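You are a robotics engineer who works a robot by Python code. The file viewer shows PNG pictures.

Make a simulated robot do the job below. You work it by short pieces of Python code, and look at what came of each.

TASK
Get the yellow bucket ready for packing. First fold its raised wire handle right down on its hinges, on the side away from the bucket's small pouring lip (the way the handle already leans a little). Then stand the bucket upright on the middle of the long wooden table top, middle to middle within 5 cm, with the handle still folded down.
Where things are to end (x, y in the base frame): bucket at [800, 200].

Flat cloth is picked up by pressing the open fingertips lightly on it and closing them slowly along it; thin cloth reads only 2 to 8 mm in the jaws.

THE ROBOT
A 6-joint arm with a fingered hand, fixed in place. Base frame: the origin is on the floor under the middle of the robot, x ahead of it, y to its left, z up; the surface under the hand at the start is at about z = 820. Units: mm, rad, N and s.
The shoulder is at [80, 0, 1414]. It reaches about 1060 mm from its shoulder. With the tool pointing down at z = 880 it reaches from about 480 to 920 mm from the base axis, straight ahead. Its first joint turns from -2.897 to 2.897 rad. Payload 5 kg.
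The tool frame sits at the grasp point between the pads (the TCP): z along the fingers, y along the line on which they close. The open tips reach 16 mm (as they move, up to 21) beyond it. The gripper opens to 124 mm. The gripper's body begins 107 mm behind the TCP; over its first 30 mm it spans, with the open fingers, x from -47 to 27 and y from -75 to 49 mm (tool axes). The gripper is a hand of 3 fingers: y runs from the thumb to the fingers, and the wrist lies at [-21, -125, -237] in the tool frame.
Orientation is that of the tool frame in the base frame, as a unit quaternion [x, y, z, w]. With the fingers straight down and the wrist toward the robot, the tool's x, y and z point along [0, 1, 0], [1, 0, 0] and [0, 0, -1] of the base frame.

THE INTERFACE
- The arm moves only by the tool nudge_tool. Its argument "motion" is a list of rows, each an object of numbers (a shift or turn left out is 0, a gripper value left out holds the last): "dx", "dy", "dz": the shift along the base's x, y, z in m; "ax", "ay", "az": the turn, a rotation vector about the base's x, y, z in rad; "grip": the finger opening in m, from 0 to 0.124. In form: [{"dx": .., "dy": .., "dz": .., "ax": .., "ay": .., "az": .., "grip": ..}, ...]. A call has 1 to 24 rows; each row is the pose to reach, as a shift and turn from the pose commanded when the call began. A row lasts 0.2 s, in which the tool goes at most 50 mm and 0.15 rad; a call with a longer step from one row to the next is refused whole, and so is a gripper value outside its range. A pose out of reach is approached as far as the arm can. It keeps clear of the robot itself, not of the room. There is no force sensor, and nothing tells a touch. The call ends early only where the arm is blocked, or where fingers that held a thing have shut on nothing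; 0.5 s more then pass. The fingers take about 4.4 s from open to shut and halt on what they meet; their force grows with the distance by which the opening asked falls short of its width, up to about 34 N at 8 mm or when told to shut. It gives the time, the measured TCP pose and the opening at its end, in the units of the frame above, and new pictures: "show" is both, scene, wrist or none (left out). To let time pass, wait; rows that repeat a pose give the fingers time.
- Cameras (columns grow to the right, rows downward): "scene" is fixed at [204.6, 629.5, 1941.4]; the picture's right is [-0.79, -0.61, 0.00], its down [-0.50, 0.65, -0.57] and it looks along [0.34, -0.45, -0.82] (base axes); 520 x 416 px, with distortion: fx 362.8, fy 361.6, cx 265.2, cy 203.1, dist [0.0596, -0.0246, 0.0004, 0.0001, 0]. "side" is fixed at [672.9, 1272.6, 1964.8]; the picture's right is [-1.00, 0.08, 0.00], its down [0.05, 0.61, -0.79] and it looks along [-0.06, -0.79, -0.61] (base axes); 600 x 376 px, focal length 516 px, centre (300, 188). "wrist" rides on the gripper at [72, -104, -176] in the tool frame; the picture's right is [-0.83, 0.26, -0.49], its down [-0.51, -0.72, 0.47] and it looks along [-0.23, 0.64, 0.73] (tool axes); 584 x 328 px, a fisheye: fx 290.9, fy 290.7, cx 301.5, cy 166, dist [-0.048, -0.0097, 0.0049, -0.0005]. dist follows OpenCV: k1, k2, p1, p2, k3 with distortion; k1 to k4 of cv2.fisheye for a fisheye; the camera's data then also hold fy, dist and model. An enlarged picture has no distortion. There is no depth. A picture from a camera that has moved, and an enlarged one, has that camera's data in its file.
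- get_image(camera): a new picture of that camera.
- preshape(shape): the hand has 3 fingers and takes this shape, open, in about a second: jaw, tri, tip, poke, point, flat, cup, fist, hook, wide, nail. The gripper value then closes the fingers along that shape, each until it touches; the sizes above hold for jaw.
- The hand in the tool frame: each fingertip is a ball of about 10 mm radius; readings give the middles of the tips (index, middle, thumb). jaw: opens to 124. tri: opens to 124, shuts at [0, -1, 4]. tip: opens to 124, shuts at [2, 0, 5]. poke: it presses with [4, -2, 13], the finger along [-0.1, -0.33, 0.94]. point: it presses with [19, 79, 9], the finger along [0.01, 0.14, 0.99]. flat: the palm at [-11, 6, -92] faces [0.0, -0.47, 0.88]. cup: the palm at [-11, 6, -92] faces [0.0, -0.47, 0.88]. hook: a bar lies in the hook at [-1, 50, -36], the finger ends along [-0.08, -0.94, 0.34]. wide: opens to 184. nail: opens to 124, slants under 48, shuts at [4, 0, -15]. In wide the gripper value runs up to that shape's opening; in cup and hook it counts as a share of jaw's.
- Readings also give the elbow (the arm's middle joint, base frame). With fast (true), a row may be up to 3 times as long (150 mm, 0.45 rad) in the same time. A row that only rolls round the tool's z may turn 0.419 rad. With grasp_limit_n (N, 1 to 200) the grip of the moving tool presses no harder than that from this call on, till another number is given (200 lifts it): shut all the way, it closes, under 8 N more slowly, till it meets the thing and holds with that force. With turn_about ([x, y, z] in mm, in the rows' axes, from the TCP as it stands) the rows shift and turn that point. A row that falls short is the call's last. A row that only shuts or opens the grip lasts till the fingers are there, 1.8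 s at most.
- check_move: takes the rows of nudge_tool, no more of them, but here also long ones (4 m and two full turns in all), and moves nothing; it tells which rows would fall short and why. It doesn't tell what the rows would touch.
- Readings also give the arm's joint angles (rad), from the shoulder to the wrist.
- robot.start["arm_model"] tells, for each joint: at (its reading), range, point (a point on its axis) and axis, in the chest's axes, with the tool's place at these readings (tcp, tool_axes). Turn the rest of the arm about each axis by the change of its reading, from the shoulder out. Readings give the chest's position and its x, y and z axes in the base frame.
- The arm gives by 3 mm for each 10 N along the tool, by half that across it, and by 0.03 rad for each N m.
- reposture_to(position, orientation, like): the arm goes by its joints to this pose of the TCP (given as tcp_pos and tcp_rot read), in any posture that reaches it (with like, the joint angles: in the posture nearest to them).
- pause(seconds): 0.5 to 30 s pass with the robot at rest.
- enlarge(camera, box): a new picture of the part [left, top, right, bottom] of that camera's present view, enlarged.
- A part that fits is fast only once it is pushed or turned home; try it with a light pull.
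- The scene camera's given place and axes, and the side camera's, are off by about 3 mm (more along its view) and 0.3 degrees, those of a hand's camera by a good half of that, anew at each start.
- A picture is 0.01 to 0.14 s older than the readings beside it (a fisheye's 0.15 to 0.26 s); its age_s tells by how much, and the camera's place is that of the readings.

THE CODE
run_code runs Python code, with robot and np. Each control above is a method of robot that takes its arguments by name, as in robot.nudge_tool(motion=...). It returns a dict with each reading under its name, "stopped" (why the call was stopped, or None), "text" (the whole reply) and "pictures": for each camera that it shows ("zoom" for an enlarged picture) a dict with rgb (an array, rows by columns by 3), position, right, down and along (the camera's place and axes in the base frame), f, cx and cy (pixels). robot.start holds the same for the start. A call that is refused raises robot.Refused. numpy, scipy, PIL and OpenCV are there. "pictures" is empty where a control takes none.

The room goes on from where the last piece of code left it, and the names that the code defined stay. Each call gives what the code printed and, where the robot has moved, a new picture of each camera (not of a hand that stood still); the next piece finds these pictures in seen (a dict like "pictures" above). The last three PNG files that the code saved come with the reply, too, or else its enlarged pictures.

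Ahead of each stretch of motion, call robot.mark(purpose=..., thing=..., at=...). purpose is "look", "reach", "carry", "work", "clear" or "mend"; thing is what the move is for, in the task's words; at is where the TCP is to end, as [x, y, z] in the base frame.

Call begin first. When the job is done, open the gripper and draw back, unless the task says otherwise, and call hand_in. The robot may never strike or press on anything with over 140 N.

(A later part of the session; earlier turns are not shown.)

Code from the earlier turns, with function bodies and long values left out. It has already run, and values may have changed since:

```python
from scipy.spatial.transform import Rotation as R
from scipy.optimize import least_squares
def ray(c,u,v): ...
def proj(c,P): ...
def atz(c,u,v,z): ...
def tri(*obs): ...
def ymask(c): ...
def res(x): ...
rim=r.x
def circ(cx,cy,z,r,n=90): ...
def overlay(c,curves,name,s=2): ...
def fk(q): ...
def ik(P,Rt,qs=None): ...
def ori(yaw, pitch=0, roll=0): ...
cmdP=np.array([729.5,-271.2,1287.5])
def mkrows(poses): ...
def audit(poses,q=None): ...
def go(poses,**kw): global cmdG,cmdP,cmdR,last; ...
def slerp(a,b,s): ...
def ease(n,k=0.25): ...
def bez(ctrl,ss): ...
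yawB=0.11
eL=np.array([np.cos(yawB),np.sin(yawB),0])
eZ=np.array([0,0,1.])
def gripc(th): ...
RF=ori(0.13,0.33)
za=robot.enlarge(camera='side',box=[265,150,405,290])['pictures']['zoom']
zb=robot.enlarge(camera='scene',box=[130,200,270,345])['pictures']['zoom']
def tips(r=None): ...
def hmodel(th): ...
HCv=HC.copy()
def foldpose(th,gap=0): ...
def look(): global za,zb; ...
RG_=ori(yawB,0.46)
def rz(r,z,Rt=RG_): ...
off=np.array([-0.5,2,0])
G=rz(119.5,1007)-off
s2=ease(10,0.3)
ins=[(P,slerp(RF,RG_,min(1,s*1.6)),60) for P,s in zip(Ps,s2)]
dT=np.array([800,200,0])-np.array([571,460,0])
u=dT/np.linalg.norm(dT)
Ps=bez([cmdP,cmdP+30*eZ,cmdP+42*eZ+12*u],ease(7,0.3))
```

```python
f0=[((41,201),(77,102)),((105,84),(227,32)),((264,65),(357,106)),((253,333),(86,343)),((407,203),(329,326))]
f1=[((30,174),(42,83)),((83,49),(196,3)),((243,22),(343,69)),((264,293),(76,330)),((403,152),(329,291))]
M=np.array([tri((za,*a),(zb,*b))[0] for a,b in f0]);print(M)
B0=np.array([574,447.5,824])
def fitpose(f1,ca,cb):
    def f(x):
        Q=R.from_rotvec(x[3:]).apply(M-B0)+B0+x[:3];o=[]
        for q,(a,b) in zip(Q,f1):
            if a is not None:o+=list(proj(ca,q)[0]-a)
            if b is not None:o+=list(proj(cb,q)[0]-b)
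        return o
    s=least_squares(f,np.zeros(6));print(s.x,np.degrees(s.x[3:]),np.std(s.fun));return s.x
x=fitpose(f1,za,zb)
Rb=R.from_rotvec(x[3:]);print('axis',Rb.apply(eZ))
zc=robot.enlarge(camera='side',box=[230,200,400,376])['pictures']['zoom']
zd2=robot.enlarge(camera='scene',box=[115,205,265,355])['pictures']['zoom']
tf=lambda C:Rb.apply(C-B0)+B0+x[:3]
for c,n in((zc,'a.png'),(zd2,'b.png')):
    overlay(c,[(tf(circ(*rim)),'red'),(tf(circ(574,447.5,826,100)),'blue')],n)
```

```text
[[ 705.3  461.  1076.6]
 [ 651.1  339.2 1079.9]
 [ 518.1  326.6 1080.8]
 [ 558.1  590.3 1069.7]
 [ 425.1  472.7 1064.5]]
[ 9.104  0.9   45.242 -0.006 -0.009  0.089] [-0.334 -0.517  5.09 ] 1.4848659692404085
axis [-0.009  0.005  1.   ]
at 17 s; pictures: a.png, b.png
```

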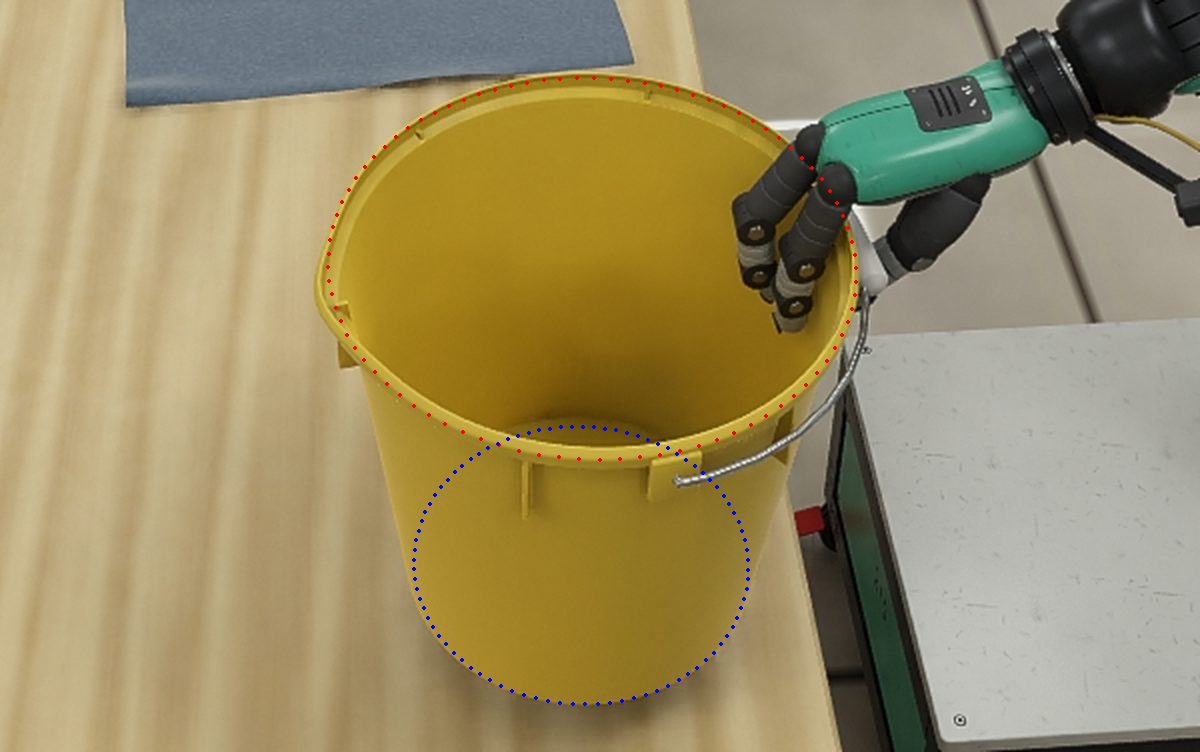

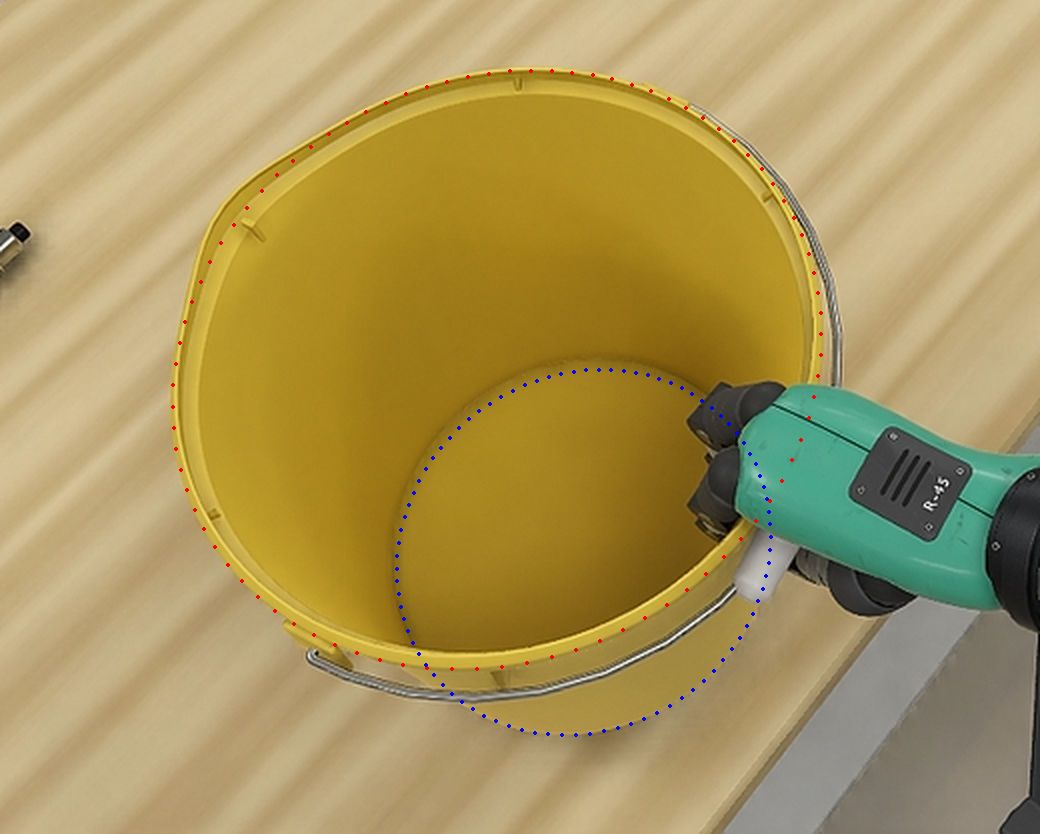

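```python
RP=ori(yawB,0.455)
TG=cmdP+np.array([800-582.,200-446.5,-43.5])
s3=np.cumsum([4,12,20,27,30,30,30,30,30,28,25,22,18,15,12,9,7,5,3.5,2]);s3=s3/s3[-1]
Ps=bez([cmdP,cmdP+120*u+10*eZ,TG+60*eZ-20*u,TG+55*eZ,TG+35*eZ,TG],s3)
car=[(P,slerp(RG_,RP,s),0) for P,s in zip(Ps,s3)]
ck=robot.check_move(motion=mkrows(car))['text'];print(ck);print(np.array(Ps).round())
assert 'every row' in ck
robot.mark(purpose='carry',thing='yellow bucket',at=[float(v) for v in TG])
go(car)
def look2():
    global za,zb
    za=robot.enlarge(camera='side',box=[150,140,330,300])['pictures']['zoom']
    zb=robot.enlarge(camera='scene',box=[125,125,275,265])['pictures']['zoom']
look2()
```

```text
every row is in reach
fingertips at the last pose, as now bent (base frame): [[683.0, 185.0, 1007.0], [688.0, 162.0, 1009.0], [668.0, 175.0, 1001.0]]
[[ 463.  420. 1053.]
 [ 471.  411. 1054.]
 [ 485.  396. 1055.]
 [ 503.  375. 1057.]
 [ 523.  353. 1059.]
 [ 543.  330. 1060.]
 [ 563.  307. 1061.]
 [ 583.  285. 1062.]
 [ 603.  262. 1063.]
 [ 622.  241. 1062.]
 [ 639.  222. 1061.]
 [ 654.  205. 1059.]
 [ 665.  192. 1054.]
 [ 674.  182. 1046.]
 [ 678.  178. 1036.]
 [ 678.  177. 1027.]
 [ 679.  177. 1020.]
 [ 679.  177. 1015.]
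 [ 679.  177. 1011.]
 [ 679.  177. 1009.]]
t: 21.7
tcp_pos: [679.0, 178.7, 1008.9]
tcp_rot: [0.649, 0.725, 0.169, 0.153]
gripper_width: 0.4
shape: jaw
fingertips: [[8.1, 4.4, 4.2], [-15.4, 7.0, 3.3], [-1.5, -12.3, 3.1]]
joint angles: [-0.332, 0.086, 0.0, 2.051, -0.227, -1.052, 0.211]
elbow: [149.4, 25.2, 1001.0]
joints allow a turn about the tool's z of: [1.745, -2.094]
chest position: [0.5, -0.0, 1413.8]
chest axes: [[1.0, 0.0, -0.0001], [0.0, 1.0, 0.0], [0.0001, 0.0, 1.0]]
cmd [ 678.7  176.7 1009.1] stopped None
at 22 s; pictures: scene, wrist, side, 046_zoom.png, 047_zoom.png
```

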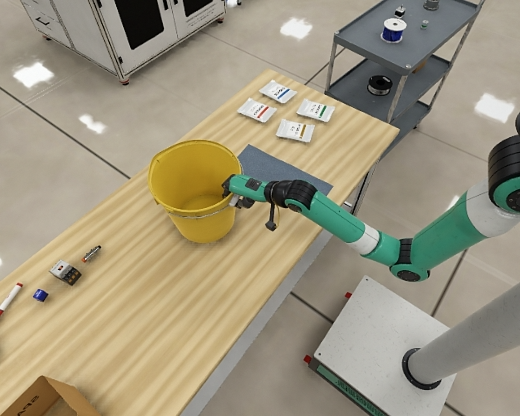

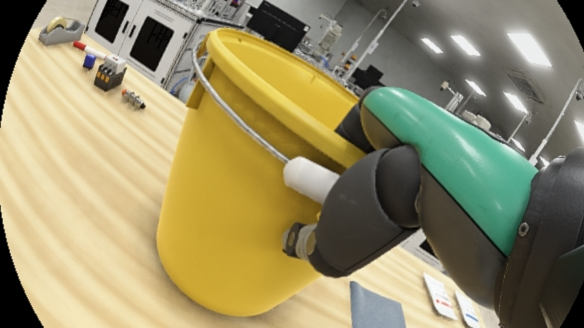

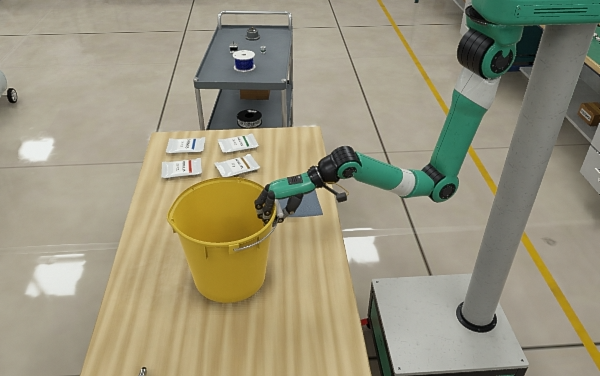

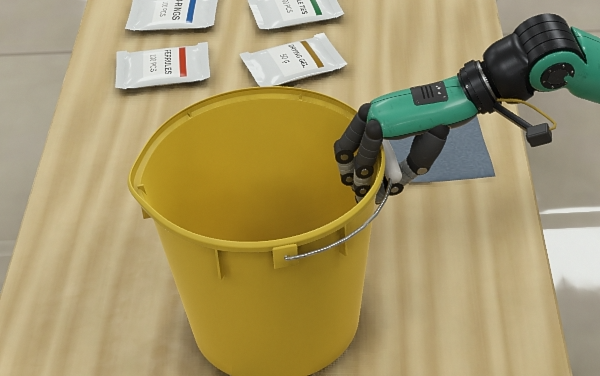

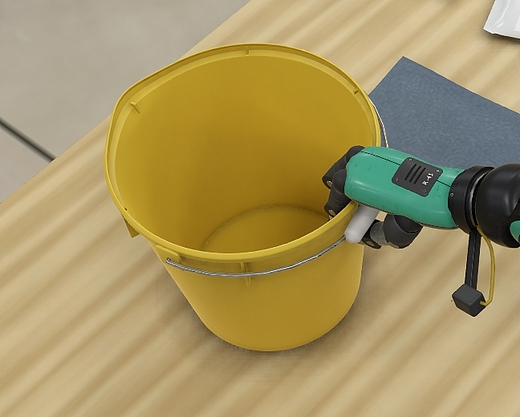

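```python
f2=[((142,188),(136,107)),((189,115),(247,52)),((301,96),(353,92)),((285,258),(168,260)),((394,176),(353,237))]
x=fitpose(f2,za,zb);Rb=R.from_rotvec(x[3:]);print('base',B0+x[:3],'axis',Rb.apply(eZ))
for c,n in((za,'a.png'),(zb,'b.png')):
    overlay(c,[(circ(800,200,rim[2],rim[3]),'red'),(circ(800,200,826,100),'blue')],n)
```

```text
[ 225.242 -240.134    3.864   -0.003   -0.013    0.111] [-0.191 -0.747  6.345] 0.8107553148786442
base [799.242 207.366 827.864] axis [-0.013  0.003  1.   ]
at 22 s; pictures: a.png, b.png
```

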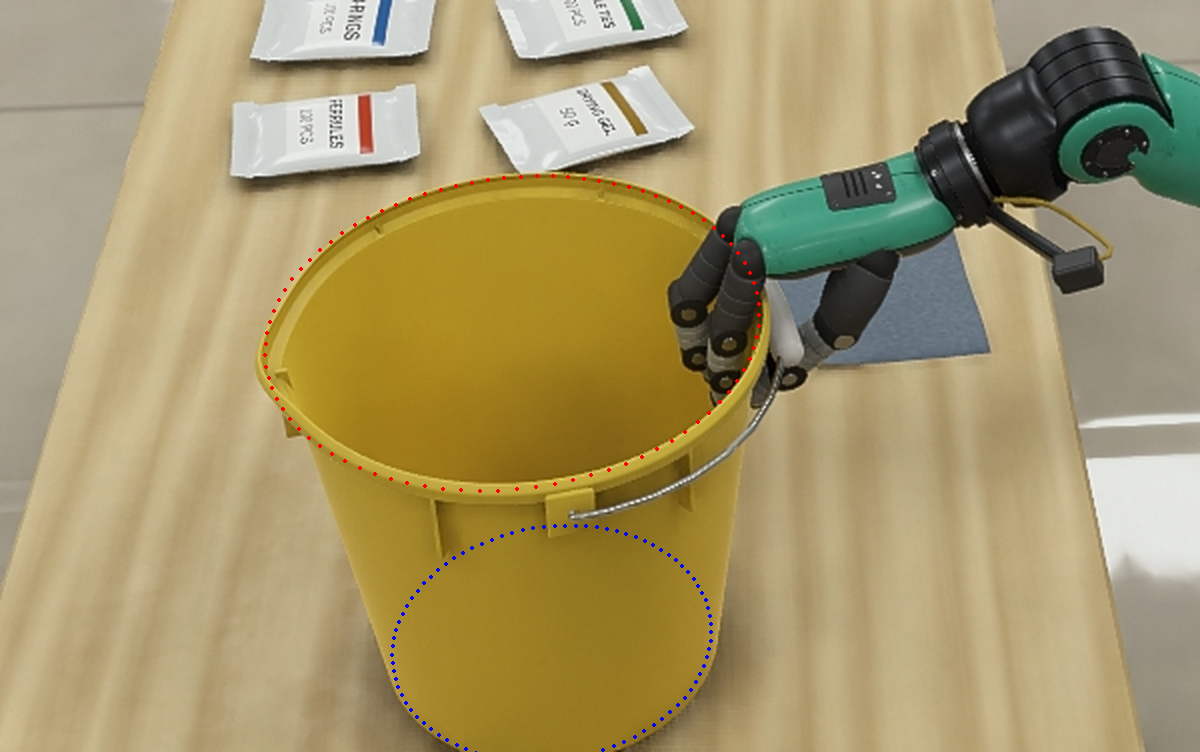

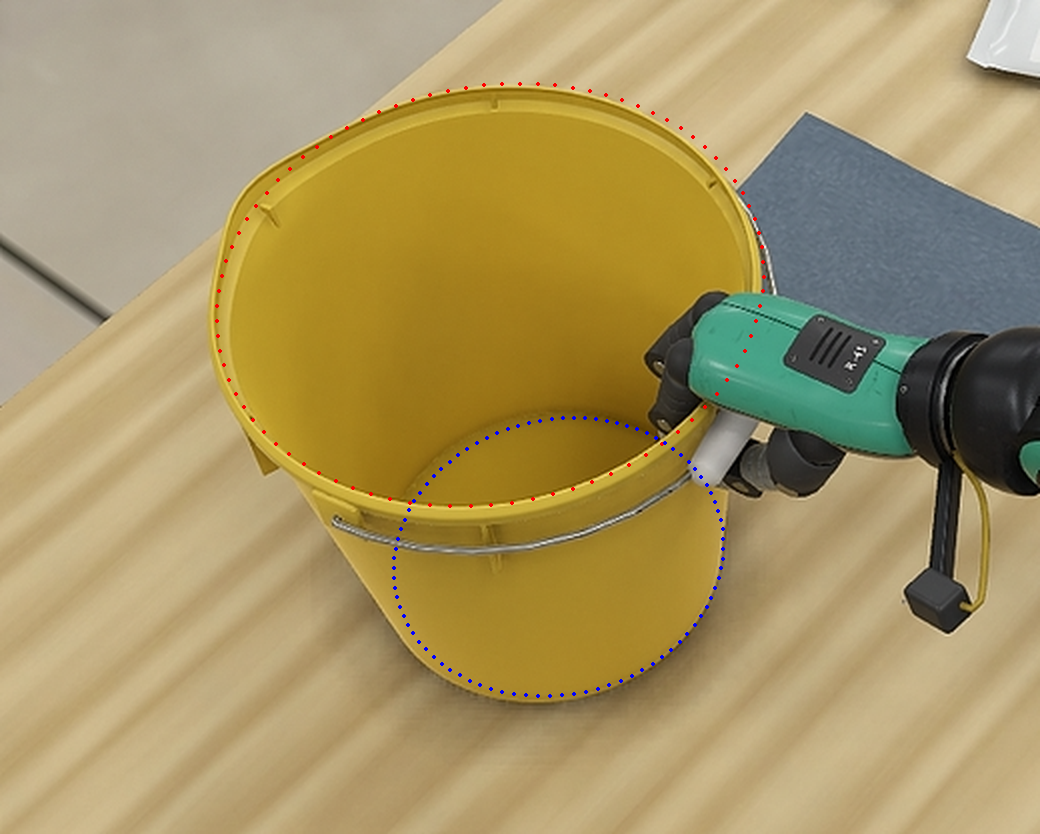

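```python
E=TG-65*eL+190*eZ
Ps=bez([TG,TG-32*eL+28*eZ,TG-16*eL+70*eZ,TG-8*eL+140*eZ,E],ease(11,0.3))
out=[(P,RP,74) for P in Ps]
Bn=np.array([798,205,0])
for P in Ps:
    T=RP.apply([[9,46,4.6],[-15,46,4.6],[-1,-48.5,3]])+P+[0.3,2,0];print([(round(np.linalg.norm((t-Bn)[:2])),round(t[2])) for t in T])
ck=robot.check_move(motion=mkrows(out))['text'];print(ck)
assert 'every row' in ck
robot.mark(purpose='clear',thing='yellow bucket',at=[float(v) for v in E])
go([(TG,RP,74),(TG,RP,74)])
look2()
```

```text
[(81, 1028), (86, 1028), (167, 988)]
[(88, 1038), (93, 1038), (174, 998)]
[(95, 1057), (99, 1057), (181, 1017)]
[(97, 1084), (101, 1084), (183, 1043)]
[(98, 1110), (102, 1110), (184, 1070)]
[(101, 1137), (105, 1137), (187, 1097)]
[(108, 1163), (111, 1163), (194, 1123)]
[(119, 1187), (122, 1187), (205, 1147)]
[(131, 1204), (134, 1204), (217, 1164)]
[(140, 1212), (143, 1212), (226, 1172)]
[(143, 1215), (146, 1215), (229, 1175)]
every row is in reach
fingertips at the last pose, as now bent (base frame): [[618.0, 179.0, 1197.0], [623.0, 156.0, 1199.0], [603.0, 168.0, 1191.0]]
t: 24.2
tcp_pos: [677.0, 177.8, 1009.3]
tcp_rot: [0.649, 0.727, 0.168, 0.15]
gripper_width: 75.0
shape: jaw
fingertips: [[8.5, 46.3, 5.1], [-15.8, 47.7, 5.4], [0.2, -47.9, 4.2]]
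joint angles: [-0.332, 0.086, 0.0, 2.053, -0.225, -1.059, 0.213]
elbow: [149.4, 25.2, 1001.0]
joints allow a turn about the tool's z of: [1.745, -2.094]
chest position: [0.4, 0.1, 1413.8]
chest axes: [[1.0, 0.0, 0.0], [0.0, 1.0, 0.0], [0.0, 0.0, 1.0]]
cmd [ 678.7  176.7 1009.1] stopped None
at 24 s; pictures: scene, wrist, side, 051_zoom.png, 052_zoom.png
```

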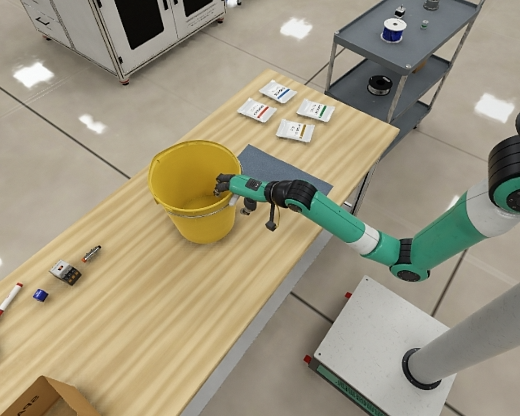

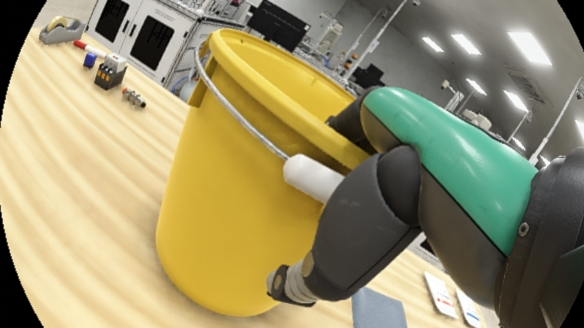

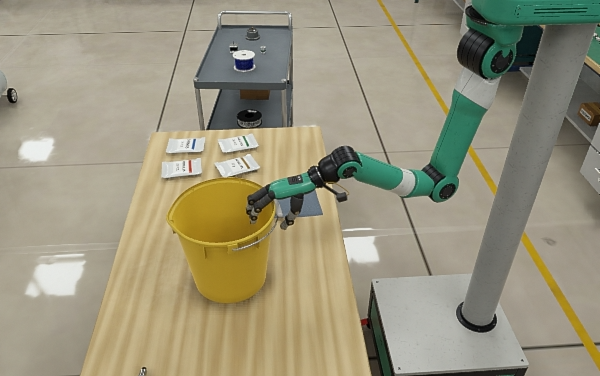

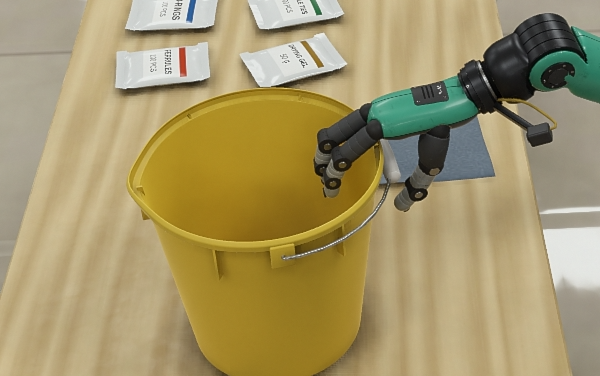

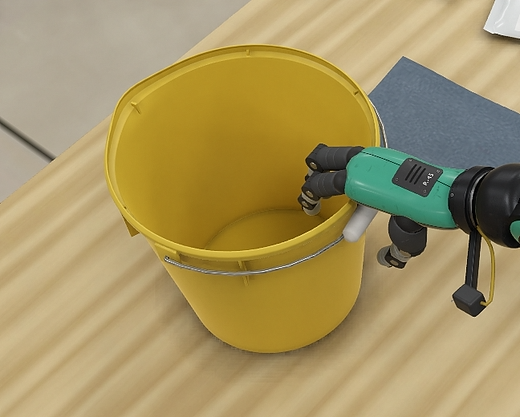

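```python
Ps=bez([TG,TG-24*eL+32*eZ,TG-22*eL+66*eZ,TG-8*eL+140*eZ,E],ease(11,0.3))
go([(P,RP,74) for P in Ps])
za=robot.enlarge(camera='side',box=[150,155,330,315])['pictures']['zoom']
zb=robot.enlarge(camera='scene',box=[125,125,275,265])['pictures']['zoom']
```

```text
t: 26.8
tcp_pos: [612.9, 169.8, 1199.1]
tcp_rot: [0.649, 0.726, 0.169, 0.151]
gripper_width: 75.1
shape: jaw
fingertips: [[8.5, 46.3, 5.1], [-15.8, 47.7, 5.4], [0.2, -47.9, 4.2]]
joint angles: [-0.374, 0.319, 0.0, 2.435, -0.234, -1.665, 0.098]
elbow: [234.5, 60.1, 1032.5]
joints allow a turn about the tool's z of: [1.047, -1.222]
chest position: [0.4, -0.0, 1413.8]
chest axes: [[1.0, 0.0, 0.0], [0.0, 1.0, 0.0], [0.0, 0.0, 1.0]]
cmd [ 614.1  169.5 1199.1] stopped None
at 27 s; pictures: scene, wrist, side, 055_zoom.png, 056_zoom.png
```

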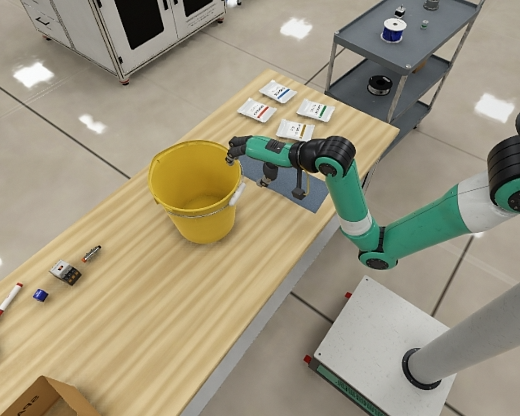

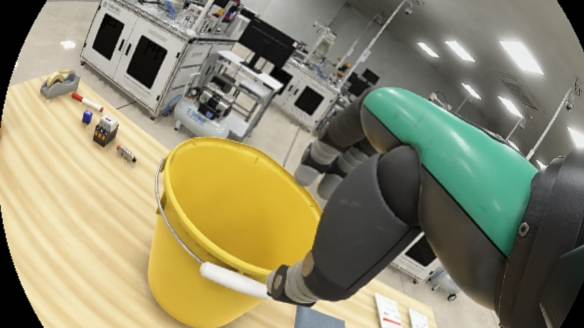

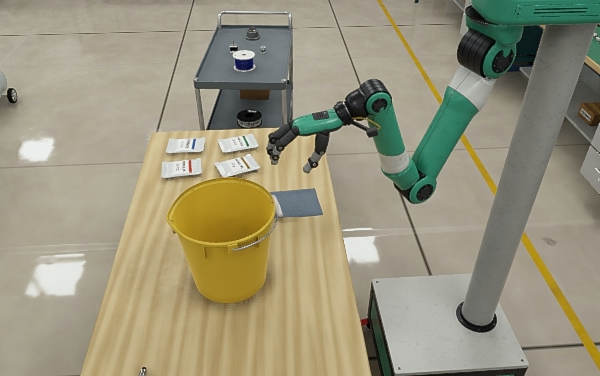

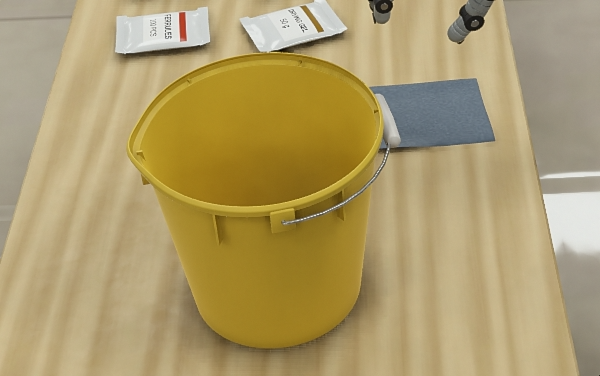

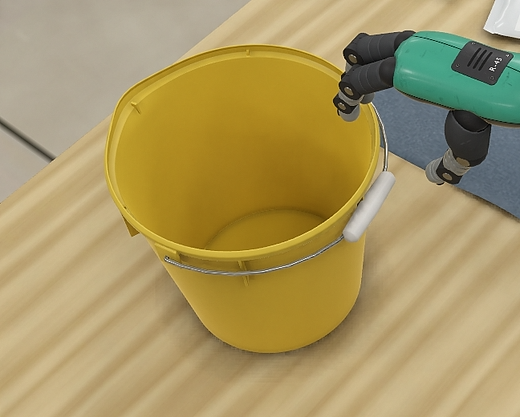

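```python
f3=[((140,154),(136,107)),((189,81),(249,53)),((302,62),None),((283,223),(166,258)),(None,None)]
x=fitpose(f3,za,zb);Rb=R.from_rotvec(x[3:]);print('base',B0+x[:3],'axis',Rb.apply(eZ))
P,e=tri((za,393,141),(zb,350,235));d=Rb.inv().apply(P-B0-x[:3])+B0-HCv
print(P,e,'handle angle',np.degrees(np.arctan2(-d@eL,d[2])))
```

```text
[ 222.203 -238.646    2.778    0.005    0.003    0.097] [0.288 0.178 5.538] 0.7782292196837067
base [796.203 208.854 826.778] axis [ 0.003 -0.005  1.   ]
[ 647.3  216.7 1066.3] [0.9, 0.9] handle angle 92.57976723737569
at 27 s; pictures: none, as the robot has not moved
```

Request:
hand_in()

```text
Handed in.
```

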